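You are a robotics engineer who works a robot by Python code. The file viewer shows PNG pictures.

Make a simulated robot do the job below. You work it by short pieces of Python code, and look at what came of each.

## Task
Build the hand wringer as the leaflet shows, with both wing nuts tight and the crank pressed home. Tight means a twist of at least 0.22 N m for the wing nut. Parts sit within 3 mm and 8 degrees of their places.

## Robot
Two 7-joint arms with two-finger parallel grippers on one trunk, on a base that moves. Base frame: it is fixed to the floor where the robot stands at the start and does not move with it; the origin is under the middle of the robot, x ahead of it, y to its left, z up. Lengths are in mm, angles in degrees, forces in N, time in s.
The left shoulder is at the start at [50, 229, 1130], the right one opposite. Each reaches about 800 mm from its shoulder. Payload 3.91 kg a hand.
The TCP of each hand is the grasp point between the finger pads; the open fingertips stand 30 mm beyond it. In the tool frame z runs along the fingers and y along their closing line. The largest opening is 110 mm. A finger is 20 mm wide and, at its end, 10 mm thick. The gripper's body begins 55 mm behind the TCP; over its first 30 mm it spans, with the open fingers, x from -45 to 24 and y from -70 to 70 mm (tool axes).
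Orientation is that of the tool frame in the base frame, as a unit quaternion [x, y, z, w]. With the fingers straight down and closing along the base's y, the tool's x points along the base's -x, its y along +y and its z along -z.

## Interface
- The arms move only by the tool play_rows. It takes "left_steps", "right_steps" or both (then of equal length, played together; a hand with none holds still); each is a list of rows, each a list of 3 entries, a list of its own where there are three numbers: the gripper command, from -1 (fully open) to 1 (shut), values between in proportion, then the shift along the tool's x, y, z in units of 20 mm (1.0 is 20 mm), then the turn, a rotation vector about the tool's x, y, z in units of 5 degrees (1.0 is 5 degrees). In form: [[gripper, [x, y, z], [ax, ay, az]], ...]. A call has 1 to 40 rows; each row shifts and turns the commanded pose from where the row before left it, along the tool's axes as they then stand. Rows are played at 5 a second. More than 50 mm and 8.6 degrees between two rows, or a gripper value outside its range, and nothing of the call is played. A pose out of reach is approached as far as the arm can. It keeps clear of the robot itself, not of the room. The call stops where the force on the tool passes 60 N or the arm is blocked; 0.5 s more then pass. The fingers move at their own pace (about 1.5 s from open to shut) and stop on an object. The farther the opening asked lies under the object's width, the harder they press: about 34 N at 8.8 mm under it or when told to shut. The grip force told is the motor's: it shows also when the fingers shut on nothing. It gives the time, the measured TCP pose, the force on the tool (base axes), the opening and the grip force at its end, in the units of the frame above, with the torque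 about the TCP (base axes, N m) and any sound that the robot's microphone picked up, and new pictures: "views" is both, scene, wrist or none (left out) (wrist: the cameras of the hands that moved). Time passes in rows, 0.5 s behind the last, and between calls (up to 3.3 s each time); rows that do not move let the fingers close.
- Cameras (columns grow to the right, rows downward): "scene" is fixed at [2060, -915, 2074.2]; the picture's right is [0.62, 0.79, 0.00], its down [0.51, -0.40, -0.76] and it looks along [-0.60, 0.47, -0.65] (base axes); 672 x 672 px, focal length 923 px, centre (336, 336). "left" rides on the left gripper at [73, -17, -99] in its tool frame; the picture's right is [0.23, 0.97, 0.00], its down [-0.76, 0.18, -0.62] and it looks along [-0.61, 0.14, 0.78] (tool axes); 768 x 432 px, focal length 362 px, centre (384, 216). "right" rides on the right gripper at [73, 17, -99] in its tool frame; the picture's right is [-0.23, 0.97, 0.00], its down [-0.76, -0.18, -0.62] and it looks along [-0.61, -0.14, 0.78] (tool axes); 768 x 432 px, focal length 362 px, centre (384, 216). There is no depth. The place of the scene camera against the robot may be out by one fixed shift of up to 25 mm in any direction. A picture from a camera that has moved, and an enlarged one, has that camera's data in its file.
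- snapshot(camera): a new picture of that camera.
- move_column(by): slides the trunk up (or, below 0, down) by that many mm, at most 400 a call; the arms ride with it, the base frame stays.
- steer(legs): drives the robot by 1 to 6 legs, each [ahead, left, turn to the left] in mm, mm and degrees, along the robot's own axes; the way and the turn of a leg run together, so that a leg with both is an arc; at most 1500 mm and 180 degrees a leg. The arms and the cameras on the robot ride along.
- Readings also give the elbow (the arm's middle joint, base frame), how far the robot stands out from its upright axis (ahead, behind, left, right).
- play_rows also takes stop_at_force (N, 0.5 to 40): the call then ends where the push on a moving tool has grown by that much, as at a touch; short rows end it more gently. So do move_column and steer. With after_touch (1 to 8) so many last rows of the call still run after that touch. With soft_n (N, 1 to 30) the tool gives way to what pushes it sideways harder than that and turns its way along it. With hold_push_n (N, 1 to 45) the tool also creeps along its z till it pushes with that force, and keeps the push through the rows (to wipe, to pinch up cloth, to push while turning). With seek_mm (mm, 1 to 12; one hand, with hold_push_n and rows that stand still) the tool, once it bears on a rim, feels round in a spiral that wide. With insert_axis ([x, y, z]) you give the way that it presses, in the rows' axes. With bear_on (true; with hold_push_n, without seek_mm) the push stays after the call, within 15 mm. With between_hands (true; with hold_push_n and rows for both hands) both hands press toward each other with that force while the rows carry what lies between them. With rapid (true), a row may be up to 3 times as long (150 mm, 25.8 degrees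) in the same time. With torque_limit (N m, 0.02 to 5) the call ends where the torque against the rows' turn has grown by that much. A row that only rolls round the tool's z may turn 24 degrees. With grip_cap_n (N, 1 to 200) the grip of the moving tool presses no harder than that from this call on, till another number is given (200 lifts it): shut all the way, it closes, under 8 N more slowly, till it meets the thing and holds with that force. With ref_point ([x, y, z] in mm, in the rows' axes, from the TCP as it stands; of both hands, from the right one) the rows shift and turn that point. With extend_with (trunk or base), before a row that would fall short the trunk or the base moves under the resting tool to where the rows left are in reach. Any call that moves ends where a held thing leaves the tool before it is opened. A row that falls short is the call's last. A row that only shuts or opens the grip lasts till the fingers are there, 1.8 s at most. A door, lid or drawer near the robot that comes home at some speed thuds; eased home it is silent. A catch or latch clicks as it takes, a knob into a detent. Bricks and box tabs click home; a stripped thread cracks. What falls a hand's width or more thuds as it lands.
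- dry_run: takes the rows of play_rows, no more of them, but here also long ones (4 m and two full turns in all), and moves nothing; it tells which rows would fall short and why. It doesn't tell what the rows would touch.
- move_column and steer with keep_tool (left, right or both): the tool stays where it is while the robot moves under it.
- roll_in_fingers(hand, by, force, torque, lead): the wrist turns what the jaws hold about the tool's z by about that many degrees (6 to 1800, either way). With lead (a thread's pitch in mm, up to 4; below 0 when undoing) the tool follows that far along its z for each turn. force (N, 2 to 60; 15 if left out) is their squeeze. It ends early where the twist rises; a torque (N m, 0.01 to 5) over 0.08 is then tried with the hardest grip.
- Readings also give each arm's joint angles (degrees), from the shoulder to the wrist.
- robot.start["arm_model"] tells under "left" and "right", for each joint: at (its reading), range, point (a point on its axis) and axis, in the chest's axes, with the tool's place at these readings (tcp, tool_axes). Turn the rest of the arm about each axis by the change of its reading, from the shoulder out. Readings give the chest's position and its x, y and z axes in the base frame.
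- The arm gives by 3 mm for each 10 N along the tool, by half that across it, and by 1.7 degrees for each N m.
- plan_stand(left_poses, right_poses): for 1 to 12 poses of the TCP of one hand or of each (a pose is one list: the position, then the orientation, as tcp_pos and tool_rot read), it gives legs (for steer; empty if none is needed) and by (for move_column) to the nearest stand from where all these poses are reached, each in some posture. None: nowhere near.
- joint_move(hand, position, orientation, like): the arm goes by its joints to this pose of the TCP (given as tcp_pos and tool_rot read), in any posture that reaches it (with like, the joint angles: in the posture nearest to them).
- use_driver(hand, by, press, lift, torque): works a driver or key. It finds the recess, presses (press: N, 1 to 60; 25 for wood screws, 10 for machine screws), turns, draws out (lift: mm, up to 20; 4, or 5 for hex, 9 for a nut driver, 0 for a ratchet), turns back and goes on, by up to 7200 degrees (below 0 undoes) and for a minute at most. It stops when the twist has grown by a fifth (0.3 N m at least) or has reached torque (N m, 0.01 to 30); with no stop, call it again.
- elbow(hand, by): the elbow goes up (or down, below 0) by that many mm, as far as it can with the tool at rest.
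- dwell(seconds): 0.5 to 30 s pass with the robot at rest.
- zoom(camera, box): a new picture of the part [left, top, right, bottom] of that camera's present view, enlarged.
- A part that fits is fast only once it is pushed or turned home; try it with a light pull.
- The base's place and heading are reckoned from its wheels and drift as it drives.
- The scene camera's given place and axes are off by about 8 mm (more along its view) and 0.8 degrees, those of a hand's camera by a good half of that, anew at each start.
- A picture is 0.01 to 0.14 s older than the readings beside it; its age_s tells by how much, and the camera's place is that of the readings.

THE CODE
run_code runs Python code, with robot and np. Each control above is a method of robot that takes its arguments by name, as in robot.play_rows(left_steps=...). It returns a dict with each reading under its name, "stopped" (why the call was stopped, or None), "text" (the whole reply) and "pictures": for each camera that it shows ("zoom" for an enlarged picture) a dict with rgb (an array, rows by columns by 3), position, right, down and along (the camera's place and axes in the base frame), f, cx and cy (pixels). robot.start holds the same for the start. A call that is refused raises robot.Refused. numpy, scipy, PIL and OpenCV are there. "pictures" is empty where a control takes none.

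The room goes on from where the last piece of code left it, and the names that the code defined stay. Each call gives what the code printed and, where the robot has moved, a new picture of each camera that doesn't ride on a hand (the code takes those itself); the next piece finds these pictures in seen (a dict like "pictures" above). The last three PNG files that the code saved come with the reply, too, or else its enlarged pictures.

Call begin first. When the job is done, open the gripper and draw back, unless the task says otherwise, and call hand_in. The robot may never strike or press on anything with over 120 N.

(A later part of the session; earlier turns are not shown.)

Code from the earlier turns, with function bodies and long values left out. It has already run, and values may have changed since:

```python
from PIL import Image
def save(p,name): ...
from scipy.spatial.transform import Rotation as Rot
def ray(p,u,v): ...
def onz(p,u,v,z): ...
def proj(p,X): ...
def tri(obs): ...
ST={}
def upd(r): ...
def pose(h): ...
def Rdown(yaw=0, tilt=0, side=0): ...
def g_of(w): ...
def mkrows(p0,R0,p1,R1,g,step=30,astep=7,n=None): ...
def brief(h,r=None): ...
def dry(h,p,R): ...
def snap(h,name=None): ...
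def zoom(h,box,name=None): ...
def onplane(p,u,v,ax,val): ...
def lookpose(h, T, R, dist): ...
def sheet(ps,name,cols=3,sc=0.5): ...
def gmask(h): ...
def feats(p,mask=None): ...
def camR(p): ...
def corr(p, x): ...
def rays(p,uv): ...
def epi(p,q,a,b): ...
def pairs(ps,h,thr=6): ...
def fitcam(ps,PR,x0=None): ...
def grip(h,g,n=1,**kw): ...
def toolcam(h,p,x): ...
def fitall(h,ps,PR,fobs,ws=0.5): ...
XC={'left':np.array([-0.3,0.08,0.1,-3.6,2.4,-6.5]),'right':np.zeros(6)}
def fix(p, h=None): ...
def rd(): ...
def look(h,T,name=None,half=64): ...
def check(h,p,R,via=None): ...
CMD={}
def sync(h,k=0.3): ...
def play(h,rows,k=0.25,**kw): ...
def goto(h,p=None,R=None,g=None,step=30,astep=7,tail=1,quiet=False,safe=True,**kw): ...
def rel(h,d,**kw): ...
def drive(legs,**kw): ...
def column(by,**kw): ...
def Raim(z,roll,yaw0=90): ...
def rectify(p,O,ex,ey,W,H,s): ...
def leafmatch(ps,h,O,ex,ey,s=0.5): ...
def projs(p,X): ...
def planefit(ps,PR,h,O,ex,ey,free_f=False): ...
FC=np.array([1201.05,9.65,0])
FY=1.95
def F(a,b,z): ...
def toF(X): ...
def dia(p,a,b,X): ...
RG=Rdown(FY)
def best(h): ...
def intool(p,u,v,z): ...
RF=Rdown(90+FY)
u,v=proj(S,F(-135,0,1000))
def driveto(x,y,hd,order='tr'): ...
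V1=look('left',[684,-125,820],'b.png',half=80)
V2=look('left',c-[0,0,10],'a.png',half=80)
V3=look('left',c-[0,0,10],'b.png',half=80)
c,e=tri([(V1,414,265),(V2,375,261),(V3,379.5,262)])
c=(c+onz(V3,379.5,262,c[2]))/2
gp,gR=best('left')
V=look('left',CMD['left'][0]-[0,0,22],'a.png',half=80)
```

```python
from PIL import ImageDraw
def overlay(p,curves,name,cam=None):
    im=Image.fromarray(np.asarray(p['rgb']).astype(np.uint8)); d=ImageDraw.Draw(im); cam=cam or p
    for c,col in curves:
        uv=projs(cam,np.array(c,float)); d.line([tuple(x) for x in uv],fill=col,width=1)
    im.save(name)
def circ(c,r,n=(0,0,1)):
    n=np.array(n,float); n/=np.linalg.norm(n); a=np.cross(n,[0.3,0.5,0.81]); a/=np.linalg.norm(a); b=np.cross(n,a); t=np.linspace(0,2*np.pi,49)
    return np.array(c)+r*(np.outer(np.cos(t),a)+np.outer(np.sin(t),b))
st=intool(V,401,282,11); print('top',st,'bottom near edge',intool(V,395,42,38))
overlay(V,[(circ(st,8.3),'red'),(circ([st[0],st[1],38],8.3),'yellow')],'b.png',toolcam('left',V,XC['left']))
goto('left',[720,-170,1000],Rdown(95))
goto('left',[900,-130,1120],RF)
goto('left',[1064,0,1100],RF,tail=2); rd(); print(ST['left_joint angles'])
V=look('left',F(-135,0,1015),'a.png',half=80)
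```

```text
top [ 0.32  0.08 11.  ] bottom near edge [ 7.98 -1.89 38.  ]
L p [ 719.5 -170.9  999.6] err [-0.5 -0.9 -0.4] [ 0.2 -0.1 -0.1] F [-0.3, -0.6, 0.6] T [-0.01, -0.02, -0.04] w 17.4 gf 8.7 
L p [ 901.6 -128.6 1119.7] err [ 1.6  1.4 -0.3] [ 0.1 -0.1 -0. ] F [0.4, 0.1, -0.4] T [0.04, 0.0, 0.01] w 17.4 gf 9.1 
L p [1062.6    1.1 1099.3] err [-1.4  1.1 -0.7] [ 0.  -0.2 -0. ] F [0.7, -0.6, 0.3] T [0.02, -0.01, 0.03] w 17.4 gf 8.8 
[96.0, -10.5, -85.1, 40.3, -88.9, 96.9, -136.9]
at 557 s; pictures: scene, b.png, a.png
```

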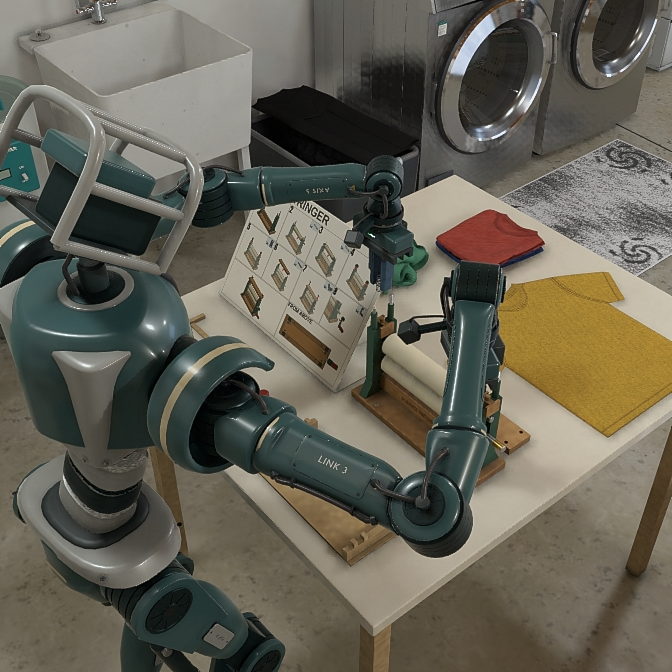

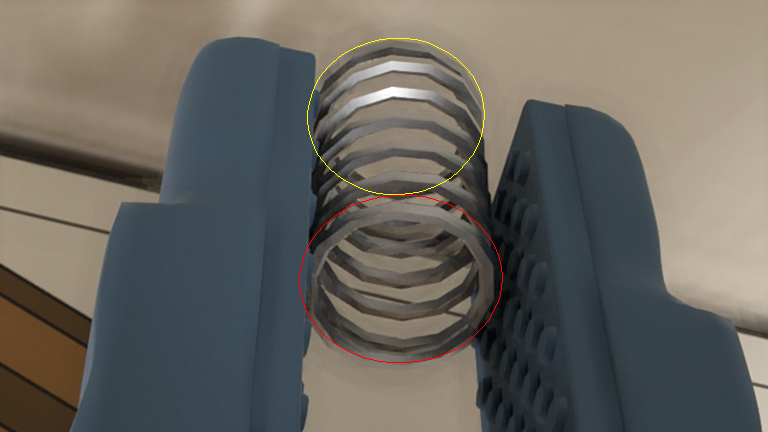

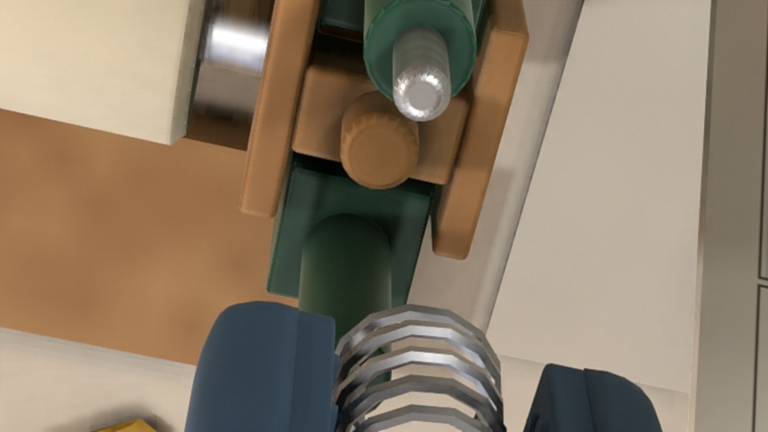

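```python
pg=onz(V,379,156,994); pin=onz(V,421.5,96,1028.5); print(pg,pin,pin+RF.apply([-20.5,0,0]))
t=pg-RF.apply([0.2,0,0]); t[2]=0
goto('left',t+[0,0,1085],RF,step=8)
goto('left',t+[0,0,1038],RF,step=5,stop_at_force=3,tail=3); zt=best('left')[0][2]
V=look('left',t+[0,0,1005],'a.png',half=72)
tc=toolcam('left',V,XC['left'])
overlay(V,[(circ([0.2,0,zt-994],4.2),'red'),(circ([20.7,0,zt-1028.5],2),'yellow')],'b.png',tc)
```

```text
[1066.5    6.6  994. ] [1067.45  -14.21 1028.5 ] [1066.75    6.28 1028.5 ]
L p [1066.8    6.8 1084.7] err [ 0.3  0.  -0.3] [ 0.  -0.2 -0. ] F [-0.5, 0.3, 0.8] T [-0.02, 0.0, 0.0] w 17.4 gf 9.2 
L p [1066.1    6.9 1037. ] err [-0.4  0.1 -1. ] [ 0.1 -0.1 -0. ] F [0.3, 0.1, -0.4] T [-0.04, 0.0, -0.04] w 17.4 gf 9.7
at 561 s; pictures: scene, a.png, b.png
```

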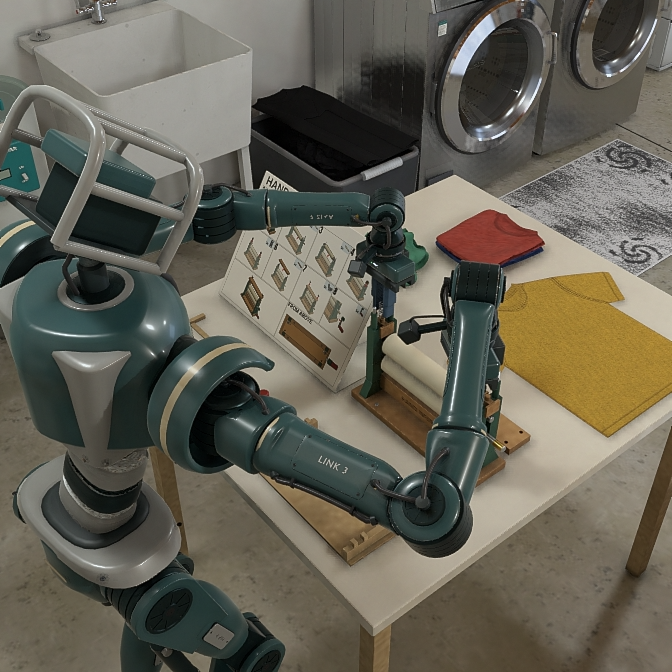

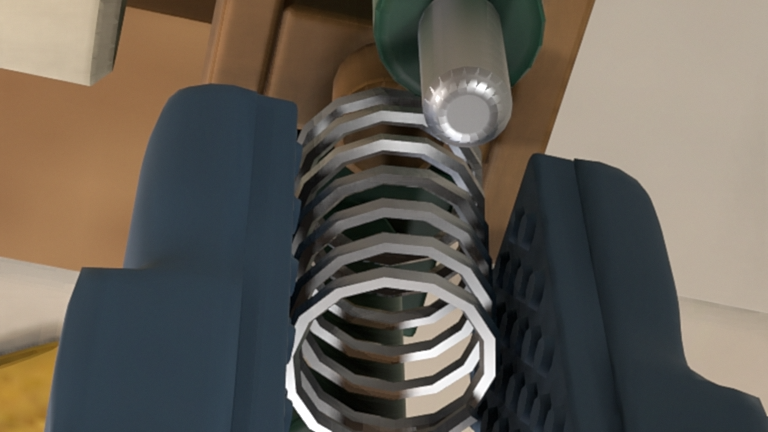

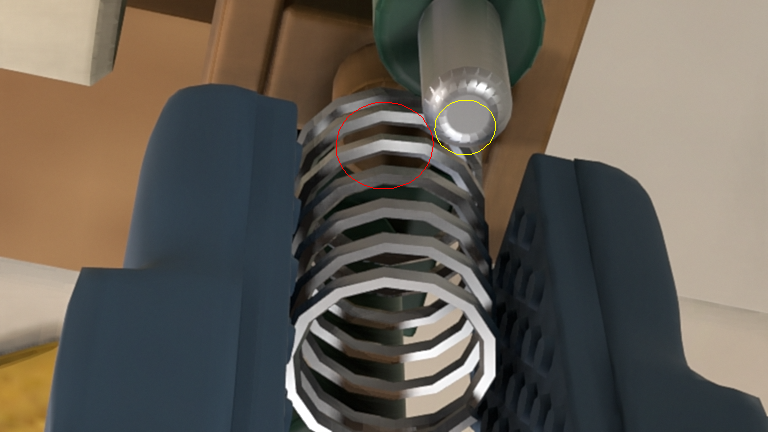

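```python
rel('left',[0,-0.5,-1],quiet=True)
rel('left',[0,0,-19],step=1,stop_at_force=2.5)
print(best('left')[0],ST['left_force'])
V=look('left',t+[0,0,1000],'a.png',half=72)
```

```text
L p [1067.2    5.9 1024.3] err [ 0.7 -0.   6.6] [-0.  -0.1 -0. ] F [0.0, -0.7, 1.1] T [-0.01, -0.03, 0.0] w 17.4 gf 9.2 STOP: stopped in row 16 (left hand): the force on the tool changed by as much as was asked; the 
[1066.64    6.4  1024.17] [-0.7, -0.7, -0.3]
at 566 s; pictures: scene, a.png
```

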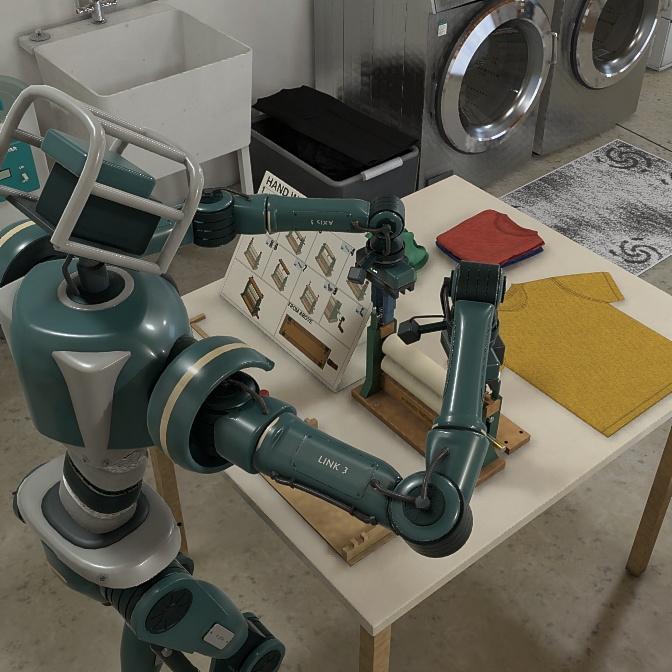

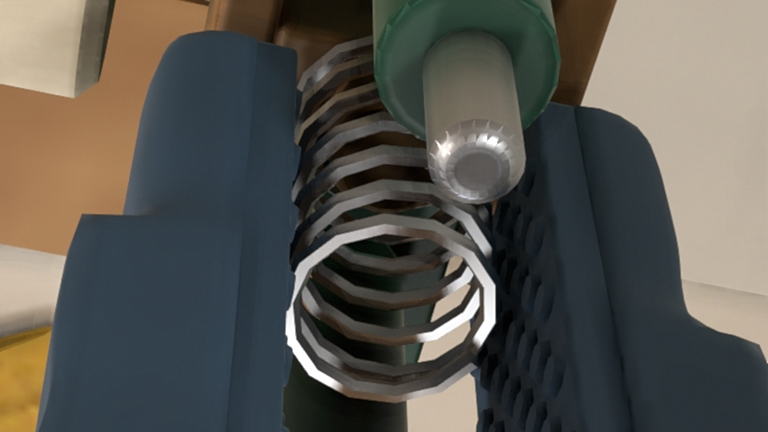

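```python
grip('left',g_of(24),3); grip('left',g_of(36),3)
rel('left',[0,0,30],step=5,stop_at_force=4)
rel('left',[0,0,55],step=15)
goto('left',[900,-130,1130],RF)
z=zoom('scene',[u-55,v-35,u+25,v+45],'a.png')
goto('left',[640,-300,1130],Rdown(110))
r=check('right',[868,-282,840],Rdown(60),via=[([1100,-200,1100],Rdown(60)),([900,-260,950],Rdown(60))]); print(r['text'])
```

```text
L p [1065.6    6.  1053.1] err [-1.6  0.1 -1.2] [-0. -0. -0.] F [-1.1, 0.1, -0.2] T [-0.01, 0.02, -0.02] w 36.3 gf 0.1 
L p [1066.9    6.6 1108.1] err [ 0.1  0.7 -0.9] [-0. -0. -0.] F [1.0, -0.1, -0.1] T [-0.02, -0.03, -0.02] w 36.3 gf 0.0 
L p [ 899.8 -131.1 1131.4] err [-0.2 -1.1  1.4] [-0.1  0.2 -0. ] F [-0.1, -0.9, -0.1] T [-0.04, 0.01, -0.03] w 36.3 gf 0.1 
L p [ 640.9 -300.3 1132. ] err [ 0.9 -0.3  2. ] [ 0.2  0.  -0. ] F [0.1, -0.3, -0.4] T [0.01, 0.0, -0.02] w 36.3 gf 0.0 
every row is in reach
at 575 s; pictures: scene, a.png
```

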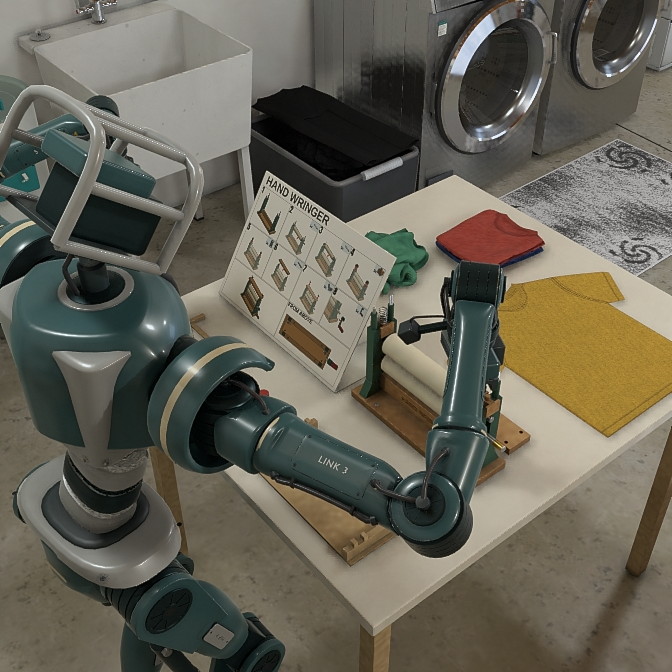

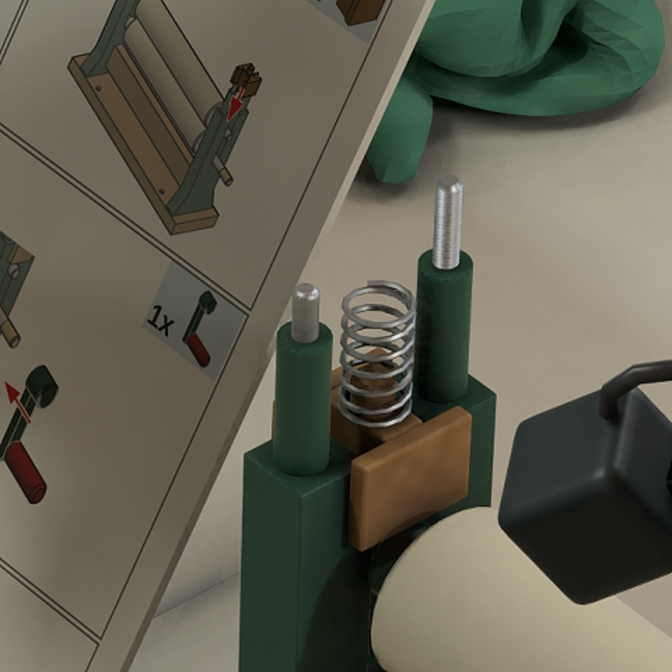

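```python
goto('right',[1150,-200,1120],Rdown(80),g=g_of(40))
goto('right',[900,-260,1000],Rdown(80)); print(ST['right_joint angles'],ST['right_elbow'])
goto('right',[868,-282,880],Rdown(80),step=20,tail=3); rd(); print(ST['right_joint angles'],ST['right_elbow'])
V3=look('right',[868,-282,820],'a.png',half=90)
```

```text
R p [1149.3 -201.2 1119.7] err [-0.7 -1.2 -0.3] [ 0.2 -0.   0. ] F [0.8, 0.1, 0.0] T [0.01, -0.05, -0.02] w 40.7 gf 0.0 
R p [ 898.3 -260.9 1001.3] err [-1.7 -0.9  1.3] [0.2 0.1 0. ] F [0.2, -0.2, 0.2] T [0.03, 0.04, -0.05] w 40.7 gf 0.1 
[84.9, -9.6, -91.0, 89.6, -95.1, 89.9, -60.8] [1190.2, -183.4, 1195.4]
R p [ 866.7 -281.7  881.7] err [-1.3  0.3  1.7] [0.2 0.1 0. ] F [-1.2, -0.1, 0.4] T [0.03, 0.03, -0.05] w 40.7 gf 0.1 
[73.5, -17.6, -103.0, 76.9, -104.0, 79.0, -62.4] [1153.9, -212.5, 1134.1]
at 583 s; pictures: scene, a.png
```

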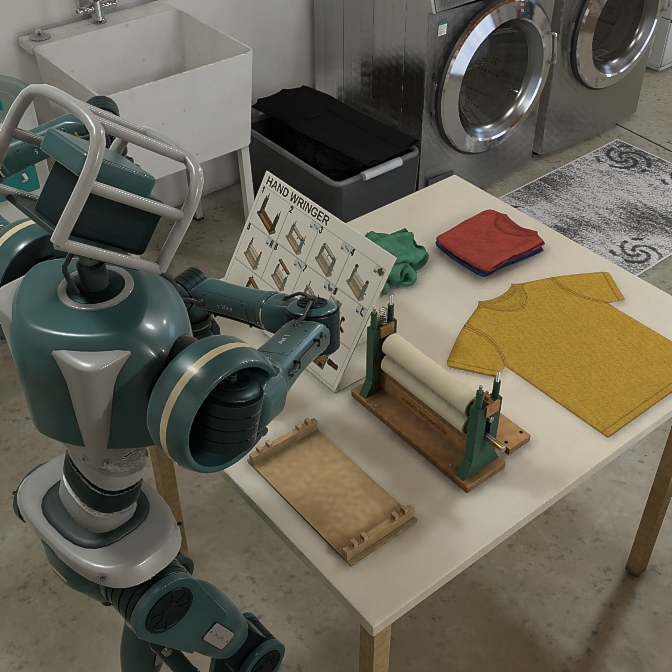

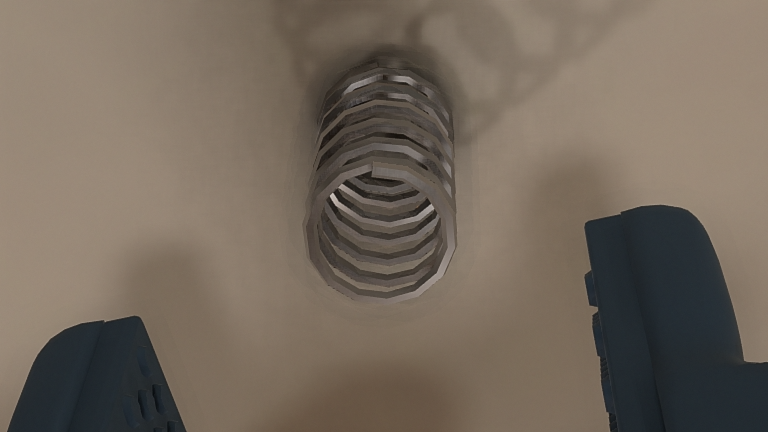

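```python
c=onz(V3,380,233,828); print(c)
goto('right',[c[0],c[1],840],Rdown(80),step=6,stop_at_force=4,tail=2)
r=grip('right',1,6,grip_cap_n=10); brief('right')
gp,gR=best('right'); print(gp)
rel('right',[0,0,50],step=8,tail=2); rd()
Vh=look('right',CMD['right'][0]-[0,0,22],'a.png',half=80)
goto('right',[900,-260,1000],Rdown(80))
goto('right',[1200,-180,1120],RF)
goto('right',[1334,10,1100],RF,tail=3); rd(); print(ST['right_joint angles'])
V=look('right',F(135,0,1015),'b.png',half=80)
```

```text
[ 867.54 -283.87  828.  ]
R p [ 868.1 -283.5  840.1] err [0.6 0.4 0.1] [0.2 0.1 0. ] F [0.1, 0.4, 0.7] T [0.03, -0.01, 0.01] w 40.7 gf 0.1 
right p [ 868.1 -283.4  840.1] z [-0.003, 0.003, -1.0] y [-0.985, 0.173, 0.003] F [0.2, -0.2, 0.1] T [-0.02, 0.01, 0.0] w 17.3 gf 9.6 | stop: None
[ 867.28 -283.62  840.16]
R p [ 865.8 -284.2  890. ] err [-2.  -0.5 -0. ] [0.1 0.1 0. ] F [0.6, -0.4, 0.0] T [0.0, -0.06, 0.03] w 17.3 gf 9.1 
R p [ 899.7 -259.6 1001.1] err [-0.3  0.4  1.1] [-0.1 -0.2  0. ] F [1.1, 0.4, -0.4] T [0.01, 0.0, 0.02] w 17.3 gf 9.1 
R p [1199.9 -179.8 1119.6] err [-0.1  0.2 -0.4] [-0.2 -0.  -0.2] F [-0.4, 0.6, 0.0] T [-0.01, -0.05, -0.01] w 17.3 gf 9.2 
R p [1330.9   11.9 1098.9] err [-3.1  1.9 -1.1] [-0.2  0.1  0.3] F [-0.8, 0.0, -0.3] T [0.01, 0.01, 0.0] w 17.3 gf 9.0 
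[89.8, 52.8, -77.5, 83.5, -91.3, 102.4, -141.7]
at 598 s; pictures: scene, a.png, b.png
```

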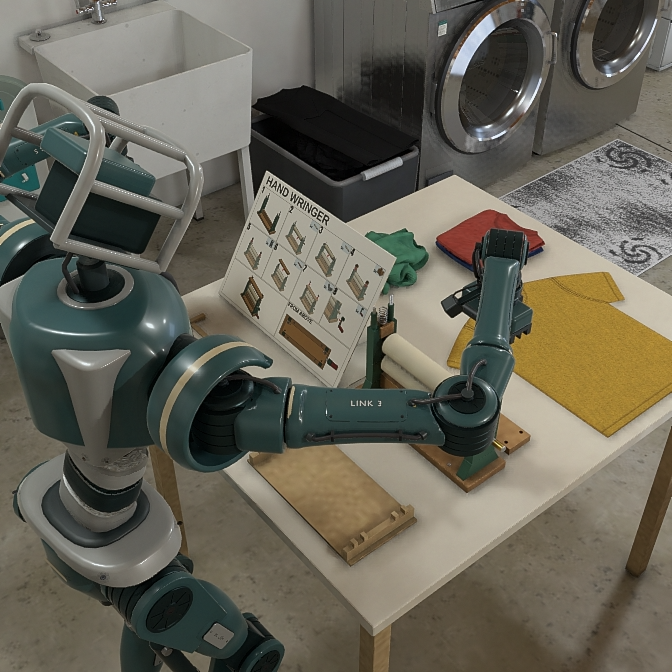

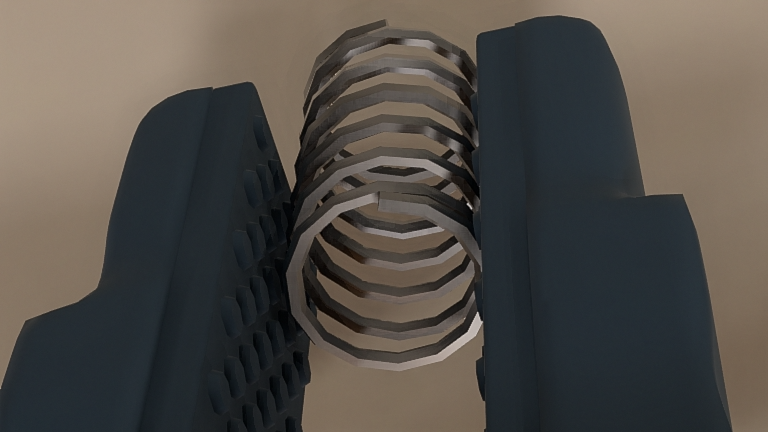

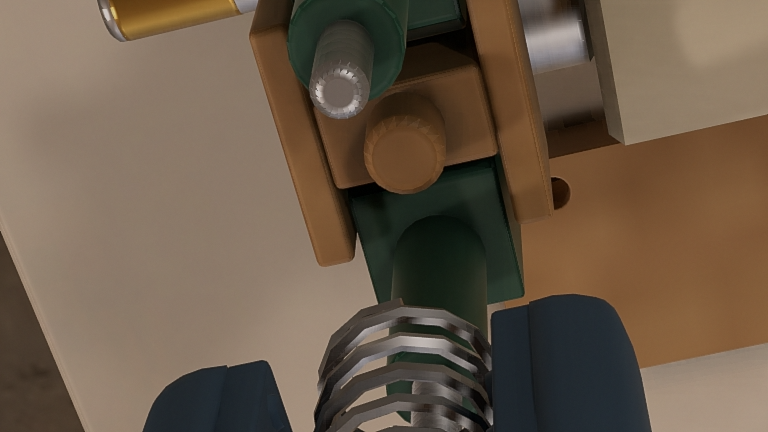

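```python
st=intool(Vh,387,279,12); print('spring in tool',st,intool(Vh,392,27,39))
pg=onz(V,404.5,159,994); pin=onz(V,338,93,1028.7); print(pg,pin,pin+RF.apply([-20.5,0,0]))
t=pg-RF.apply([st[0],st[1],0]); t[2]=0
goto('right',t+[0,0,1085],RF,step=8)
goto('right',t+[0,0,1039],RF,step=5,stop_at_force=3,tail=3); zt=best('right')[0][2]
V=look('right',t+[0,0,1005],None,half=72)
tc=toolcam('right',V,XC['right'])
overlay(V,[(circ([st[0],st[1],zt-994],4.2),'red'),(circ([20.5+st[0],st[1],zt-1028.7],2),'yellow')],'b.png',tc)
```

```text
spring in tool [-0.08 -0.1  12.  ] [ 7.32  1.47 39.  ]
[1334.76   16.57  994.  ] [1335.95   -4.83 1028.7 ] [1335.25   15.66 1028.7 ]
R p [1332.7   18.6 1083.5] err [-2.   2.1 -1.5] [-0.2  0.1  0.3] F [-0.5, -0.1, -0.6] T [0.0, 0.01, 0.0] w 17.3 gf 9.5 
R p [1334.6   16.6 1040. ] err [-0.1  0.1  1. ] [-0.2  0.1  0.2] F [-0.6, 0.3, -0.4] T [-0.04, -0.01, 0.01] w 17.3 gf 9.2
at 603 s; pictures: scene, b.png
```

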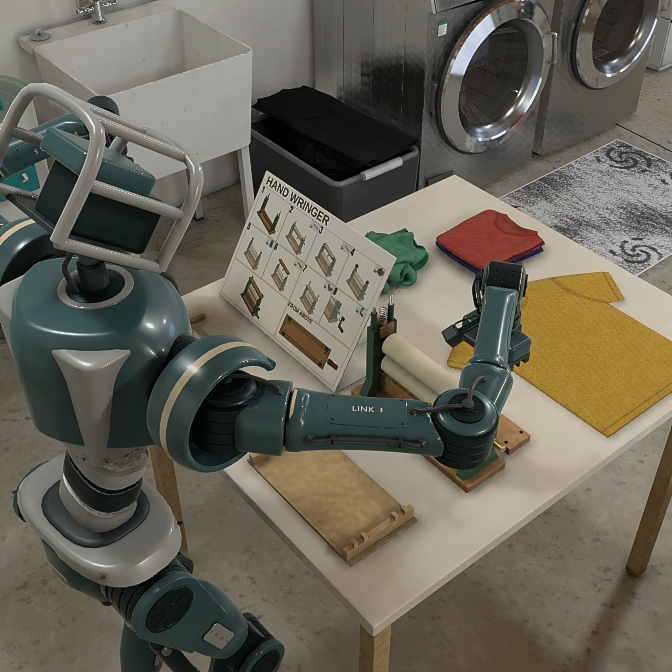

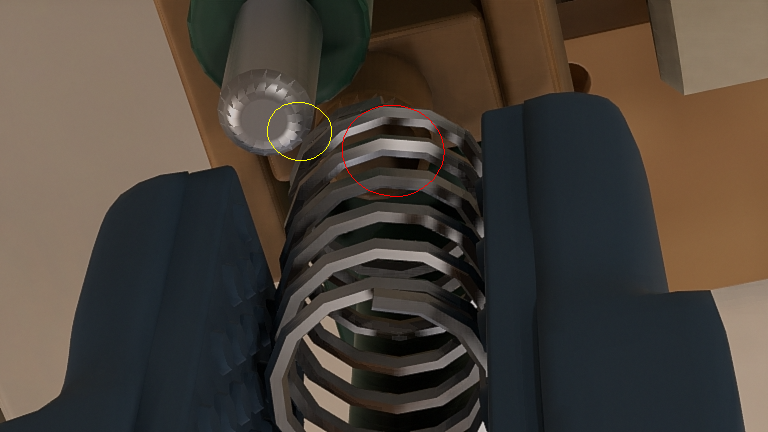

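```python
pin=intool(V,260,118,zt-1028.7); print(pin,'peg',intool(V,373,138,zt-994))
d=np.array([pin[0]-20.5-st[0]-0.4,pin[1]-st[1]+0.4,0]); print(d)
rel('right',RF.apply(d)+[0,0,-1],tail=3); zt=best('right')[0][2]
V=look('right',t+[0,0,1005],None,half=72)
tc=toolcam('right',V,XC['right'])
overlay(V,[(circ([st[0],st[1],zt-994],4.2),'red'),(circ([20.5+st[0],st[1],zt-1028.7],2),'yellow')],'b.png',tc)
```

```text
[21.87 -2.23 10.83] peg [ 1.51 -1.42 45.53]
[ 1.05 -1.73  0.  ]
R p [1335.8   16.1 1037.5] err [-0.6  0.6 -0.8] [-0.2  0.1  0.2] F [0.2, -0.6, -0.2] T [0.01, 0.04, -0.01] w 17.3 gf 9.1
at 604 s; pictures: scene, b.png
```

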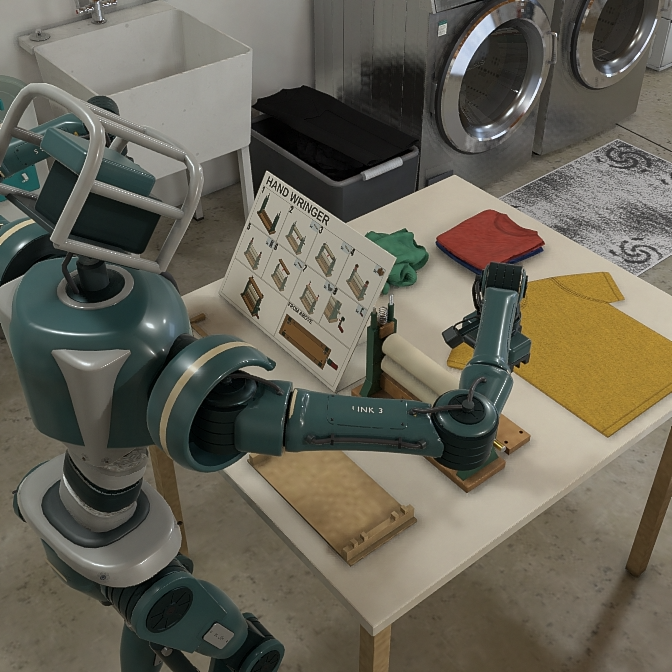

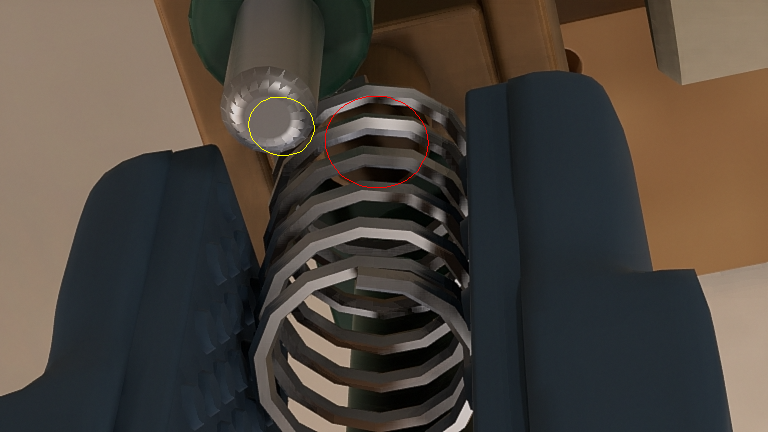

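```python
rel('right',[0.2,-0.1,-19],step=1,stop_at_force=2.5)
p=best('right')[0]; print(p,ST['right_force'])
if p[2]<1027.5:
    grip('right',g_of(24),3); grip('right',g_of(36),3)
    rel('right',[0,0,30],step=5,stop_at_force=4)
    rel('right',[0,0,60],step=15)
    goto('right',[1250,-60,1130],Rdown(60),g=g_of(80))
    goto('right',[1200,30,1100],Rdown(FY)); rd()
    S=snap('scene'); z=zoom('scene',[440,350,530,440],'a.png')
    P=fix(snap('right','b.png'))
```

```text
R p [1334.7   15.2 1024.6] err [-1.8 -0.4  5.5] [-0.1  0.   0.1] F [-0.1, -0.1, 0.5] T [0.02, -0.01, 0.03] w 17.3 gf 9.5 STOP: stopped in row 16 (right hand): the force on the tool changed by as much as was asked; the
[1334.99   15.25 1024.4 ] [0.8, -0.6, 0.9]
R p [1336.    15.4 1054.7] err [1.4 0.2 0.1] [ 0.2 -0.  -0.1] F [-0.3, 0.4, 0.2] T [-0.06, 0.02, 0.01] w 36.2 gf 0.1 
R p [1336.4   16.7 1114.8] err [1.5 1.5 0.2] [ 0.2 -0.  -0.1] F [0.2, -0.1, 0.4] T [-0.02, 0.03, -0.02] w 36.2 gf 0.0 
R p [1249.8  -60.8 1129.5] err [-0.2 -0.8 -0.5] [ 0.1 -0.2  0.3] F [-0.4, 0.1, 0.2] T [0.0, 0.02, -0.02] w 79.7 gf 0.0 
R p [1200.4   29.3 1100.7] err [ 0.4 -0.7  0.7] [-0.1  0.2 -0.1] F [-0.7, 0.8, -0.4] T [0.02, 0.01, 0.02] w 79.7 gf 0.0
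at 617 s; pictures: scene, a.png, b.png
```

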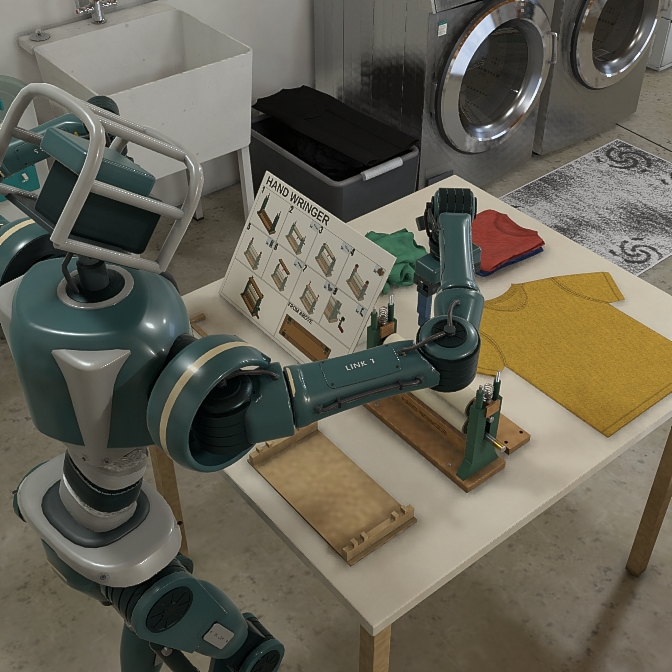

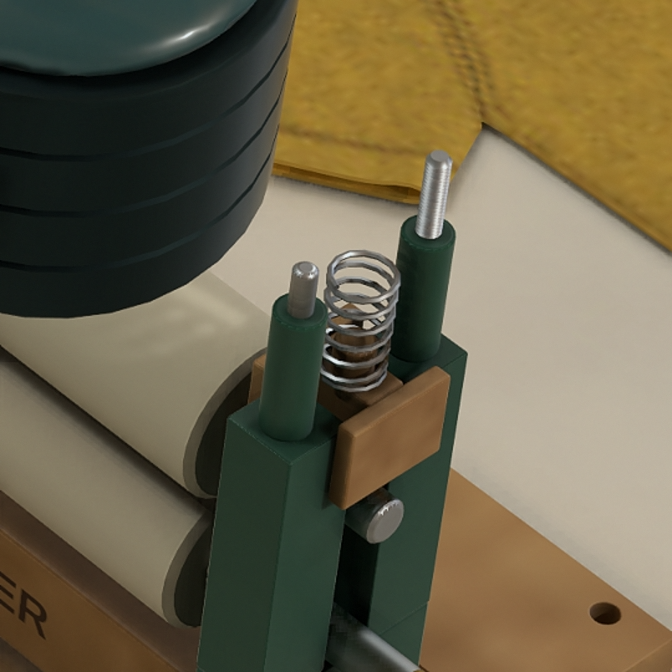

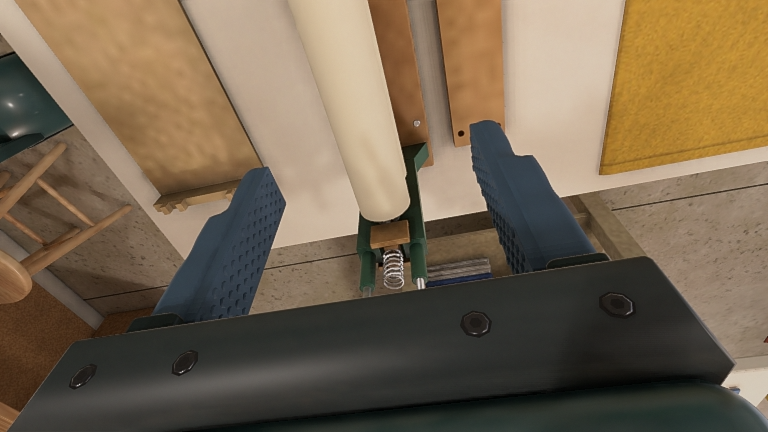

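```python
goto('right',[1300,-60,1140],Rdown(45))
drive([[0,-20,0],[0,0,15]])
goto('right',[1340,-40,1110],Rdown(90),g=-1,tail=3); rd(); rd()
G1=look('right',F(135,0,1020),'a.png',half=80)
H1=look('right',[1322,120,814],None,half=64)
goto('right',[1075,-50,1110],Rdown(90),tail=3); rd(); rd()
G2=look('right',F(-135,0,1020),'b.png',half=80)
H2=look('right',[1052,112,814],None,half=64)
sheet([H1,H2],'c.png',2,1)
```

```text
R p [1298.3  -59.3 1139.9] err [-1.7  0.7 -0.1] [0.2 0.1 0. ] F [-0.3, 0.5, -0.3] T [-0.01, 0.01, 0.02] w 79.7 gf 0.1 
drive None [1115.2, -548.7, 115.1] [1115.8, -551.0, 1220.8] [510.0, 295.0, 599.0, 546.0]
R p [1340.9  -39.8 1112.1] err [0.9 0.2 2.1] [0.2 0.1 0.1] F [-0.1, 1.0, -0.1] T [0.02, -0.01, 0.0] w 109.5 gf 0.2 
R p [1073.8  -49.3 1110.6] err [-1.2  0.7  0.6] [ 0.2 -0.1  0. ] F [-1.5, 0.1, -0.8] T [-0.01, 0.02, 0.0] w 109.5 gf 0.1
at 628 s; pictures: scene, a.png, b.png, c.png
```

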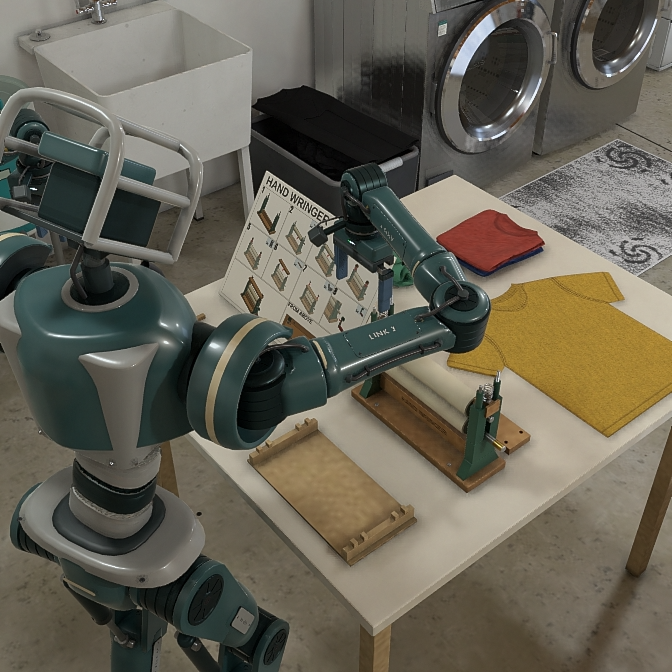

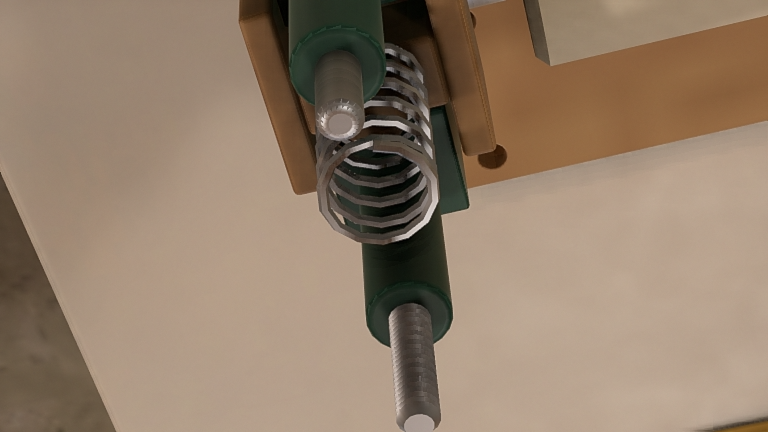

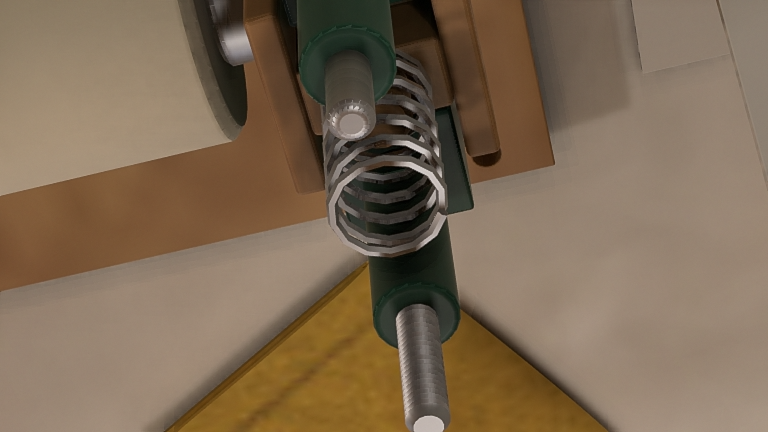

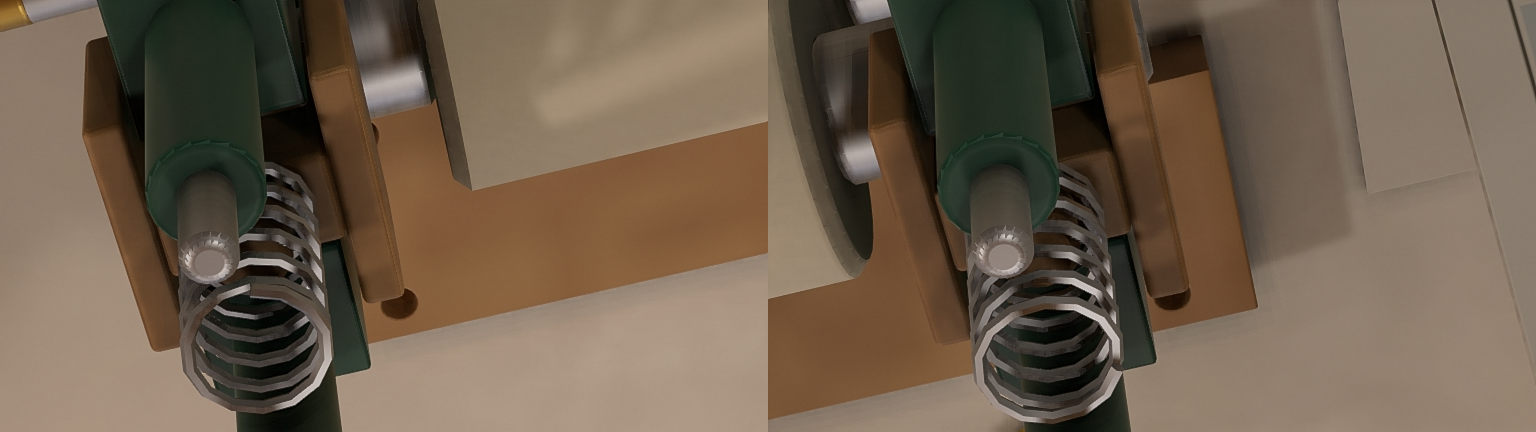

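```python
TP=dict(pinR=onz(G1,339,123,1028.7),studR=onz(G1,418.5,426,1038.3),pinL=onz(G2,351,124,1028.2),studL=onz(G2,428.5,428,1038))
print(TP)
def setframe(TP):
    global FC,FY,RF,RG
    Rr=(TP['pinR']+TP['studR'])/2; Ll=(TP['pinL']+TP['studL'])/2
    FC=(Rr+Ll)/2; FC[2]=0; FY=np.degrees(np.arctan2(*(Rr-Ll)[[1,0]])); RF=Rdown(90+FY); RG=Rdown(FY)
    print('FC',FC,'FY',FY,'len',np.linalg.norm(Rr-Ll),{k:toF(v) for k,v in TP.items()})
setframe(TP)
goto('right',[1150,60,1130],Rdown(40),g=g_of(75))
goto('right',[1085,115,1100],RG)
goto('right',[1085,115,1035],RG,tail=3); rd(); rd()
H2=look('right',[1052,112,814],'b.png',half=64)
goto('right',[1280,122,1035],RG,tail=3); rd(); rd(); print(ST['right_joint angles'],ST['right_elbow'])
H1=look('right',[1322,120,814],'a.png',half=64)
```

```text
{'pinR': array([1337.61,   -5.72, 1028.7 ]), 'studR': array([1336.13,   35.69, 1038.3 ]), 'pinL': array([1066.82,  -14.48, 1028.2 ]), 'studL': array([1065.34,   26.89, 1038.  ])}
FC [1201.47   10.6     0.  ] FY 1.8578996498284972 len 270.936063419716 {'pinR': array([ 135.54,  -20.72, 1028.7 ]), 'studR': array([ 135.4 ,   20.72, 1038.3 ]), 'pinL': array([-135.4,  -20.7, 1028.2]), 'studL': array([-135.54,   20.7 , 1038.  ])}
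R p [1148.5   60.8 1128.9] err [-1.5  0.8 -1.1] [-0.2 -0.2 -0. ] F [0.3, -0.6, 0.3] T [-0.02, -0.04, -0.01] w 76.3 gf 0.2 
R p [1083.9  115.5 1099.6] err [-1.1  0.5 -0.4] [-0.3 -0.1 -0.1] F [-0.6, 0.1, 1.1] T [0.0, -0.01, 0.02] w 76.7 gf 0.1 
R p [1084.4  116.1 1035.5] err [-0.6  1.1  0.5] [-0.1  0.1 -0.1] F [-0.1, -0.9, 0.2] T [-0.02, 0.0, -0.03] w 75.2 gf 0.0 
R p [1279.7  121.9 1034.7] err [-0.3 -0.1 -0.3] [-0.1  0.2 -0.1] F [-0.5, -0.4, 0.4] T [-0.01, 0.0, 0.0] w 75.2 gf 0.1 
[84.8, 55.4, -81.1, 66.9, -94.4, 93.0, -55.6] [1440.9, -130.4, 1209.4]
at 638 s; pictures: scene, b.png, a.png
```

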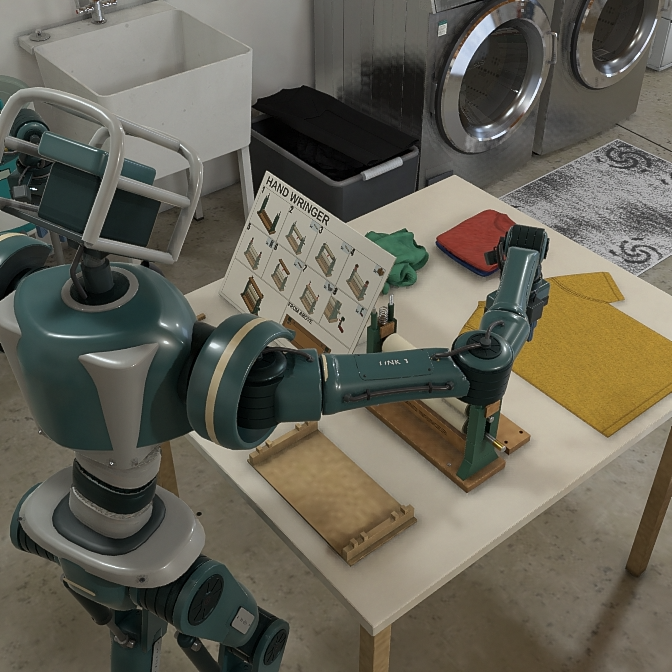

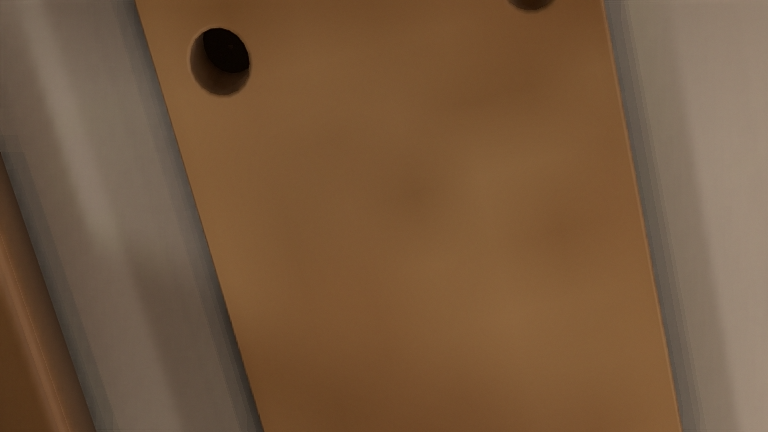

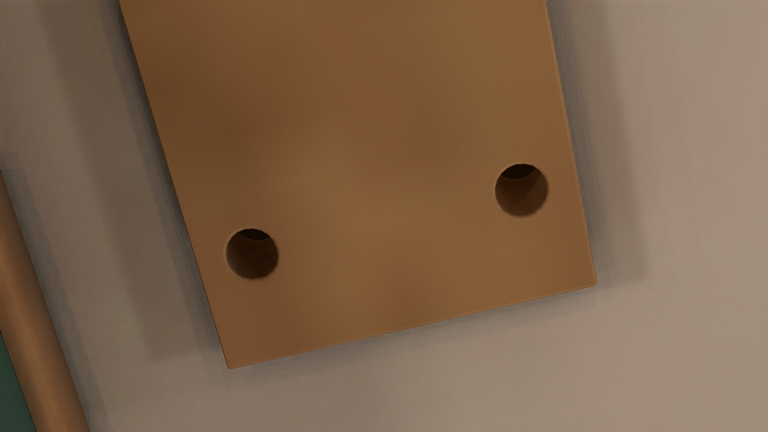

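```python
print(tri([(G1,492.5,157),(H1,521.5,190)]))
for zb in (813,814,815):
    h1,h2,h3=onz(H1,252.5,254,zb),onz(H1,521.5,190,zb),onz(H2,220,62,zb)
    print(zb,h1,h2,h3,np.linalg.norm(h1-h2),np.linalg.norm(h1-h3),np.degrees(np.arctan2(*(h1-h3)[[1,0]])),np.degrees(np.arctan2(*(h2-h1)[[1,0]])))
print('dia',dia(H1,(226,257),(279,251),h1),dia(H1,(495,193),(548,187),h2),'corners',onz(H1,228,369,814),onz(H1,597,286,814))
print('thick: bottom edge of hole', onplane(H1,256,241,0,h1[0]+4))
```

```text
(array([1322.08,  141.19,  815.45]), [[1.0, -1.0], [1.5, 2.1]])
813 [1324.3    99.78  813.  ] [1322.63  141.02  813.  ] [1053.34   89.53  813.  ] 41.26779347313422 271.158179684353 2.1657333519652346 92.32312533953774
814 [1323.93   99.91  814.  ] [1322.27  141.02  814.  ] [1053.21   89.68  814.  ] 41.138801645410574 270.9216171947214 2.1651370740732876 92.32312533953773
815 [1323.56  100.04  815.  ] [1321.9   141.02  815.  ] [1053.07   89.82  815.  ] 41.00980981768695 270.68505473448374 2.1645397539592337 92.32312533953738
dia 7.9844241001779785 7.798158467792714 corners [1341.02   91.99  814.  ] [1338.97  150.01  814.  ]
thick: bottom edge of hole [1327.56   98.96  799.01]
at 638 s; pictures: none, as the robot has not moved
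```

```python
cbar=np.array([1187.5,115.4,815]); Rbar=Rdown(2.17)
goto('right',[cbar[0],cbar[1],1030],Rbar,g=g_of(70))
goto('right',[cbar[0],cbar[1],930],Rbar,step=10,stop_at_force=5)
print(ST['right_joint angles'],ST['right_elbow'])
if not ST['stopped']: goto('right',[cbar[0],cbar[1],865],Rbar,step=6,stop_at_force=5,tail=3)
rd(); print(ST['right_joint angles'],ST['right_elbow'])
V=look('right',cbar,None,half=220)
overlay(V,[([cbar+Rot.from_euler('z',2.17,degrees=True).apply([a,s*29,0]) for a in(-40,80)],'red') for s in(-1,1)],'a.png')
z=zoom('scene',[350,260,550,460],'b.png')
```

```text
R p [1186.3  116.9 1030.6] err [-1.2  1.5  0.6] [-0.2 -0.1  0.2] F [0.6, 0.1, -0.5] T [0.03, -0.01, 0.01] w 72.3 gf 0.1 
R p [1187.7  115.5  928.8] err [ 0.2  0.1 -1.2] [ 0.1 -0.5  0.1] F [0.4, 0.5, -1.0] T [-0.01, 0.0, -0.01] w 71.1 gf 0.0 
[77.1, 42.4, -86.5, 61.1, -96.2, 81.0, -48.3] [1377.3, -108.4, 1170.4]
R p [1187.8  116.2  864.5] err [ 0.3  0.8 -0.5] [0.3 0.  0.1] F [-0.4, 0.0, 0.9] T [0.02, -0.01, -0.01] w 71.1 gf 0.0 
[70.9, 39.0, -87.1, 54.6, -97.1, 73.6, -51.1] [1360.4, -116.7, 1140.3]
at 647 s; pictures: scene, a.png, b.png
```

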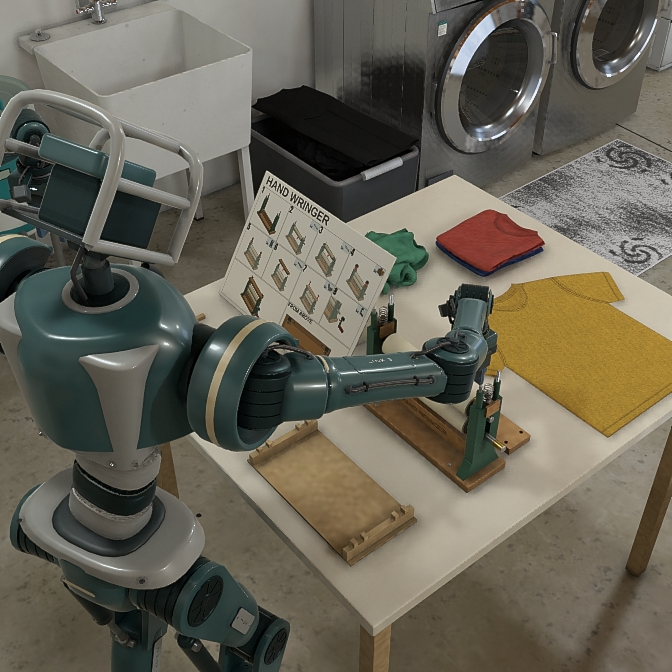

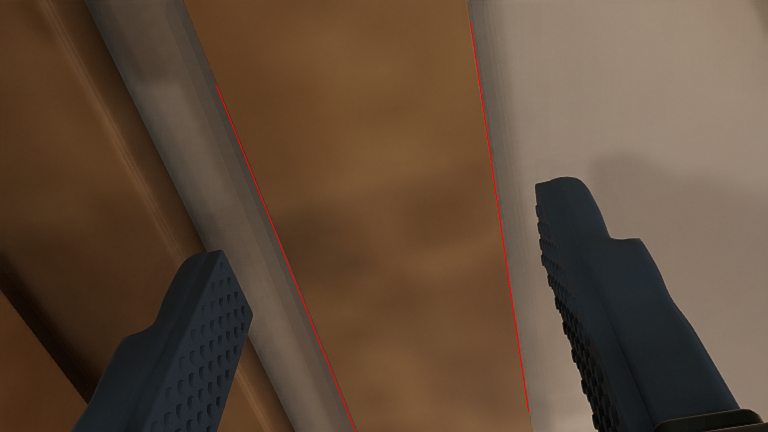

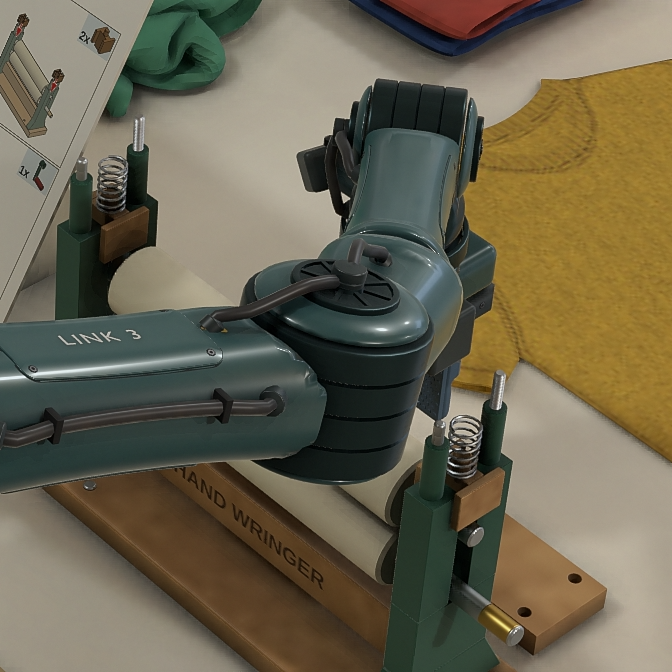

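```python
r=upd(robot.elbow(hand='right',by=50)); print(ST['right_joint angles'],ST['right_elbow'],ST['right_tcp_pos']); sync('right',0.4)
goto('right',[cbar[0],cbar[1],832.5],Rbar,step=4,stop_at_force=4,tail=3); print(ST['right_elbow'])
r=grip('right',1,8,grip_cap_n=200); brief('right')
gp,gR=best('right'); offB=gp-cbar; print(offB,np.degrees((gR*Rbar.inv()).as_rotvec()))
rel('right',[0,0,30],step=4,tail=2,stop_at_force=8); print(rd()['right_force'],ST['right_ft_torque'])
goto('right',[cbar[0],cbar[1]+5,1090],Rbar,step=12,stop_at_force=6)
z=zoom('scene',[370,230,570,430],'b.png')
```

```text
[84.1, 36.8, -116.6, 54.6, -75.8, 62.6, -51.7] [1349.1, -104.2, 1184.2] [1187.0, 115.1, 864.2]
R p [1188.5  115.8  832.7] err [1.  0.4 0.2] [-0.1  0.5  0.1] F [0.8, -0.1, 0.5] T [0.01, -0.03, -0.02] w 71.1 gf 0.0 
[1334.9, -105.1, 1167.0]
right p [1188.6  115.9  832.8] z [-0.008, -0.002, -1.0] y [-0.04, 0.999, -0.002] F [0.1, -0.3, -0.6] T [0.01, -0.03, 0.03] w 57.4 gf 34.1 | stop: None
[ 0.97  0.1  17.55] [-0.13  0.34  0.1 ]
R p [1188.4  116.2  862.2] err [ 0.4  0.6 -0.4] [-0.1  0.3  0.1] F [0.2, 0.6, -0.9] T [0.01, 0.01, 0.01] w 57.4 gf 33.8 
[-0.5, -0.2, -2.6] [-0.01, 0.0, 0.01]
R p [1186.7  120.9 1090.6] err [-0.8  0.5  0.6] [-0.1  0.5  0.1] F [-0.2, 0.4, -1.7] T [0.02, 0.0, 0.03] w 57.4 gf 33.6
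at 666 s; pictures: scene, b.png
```

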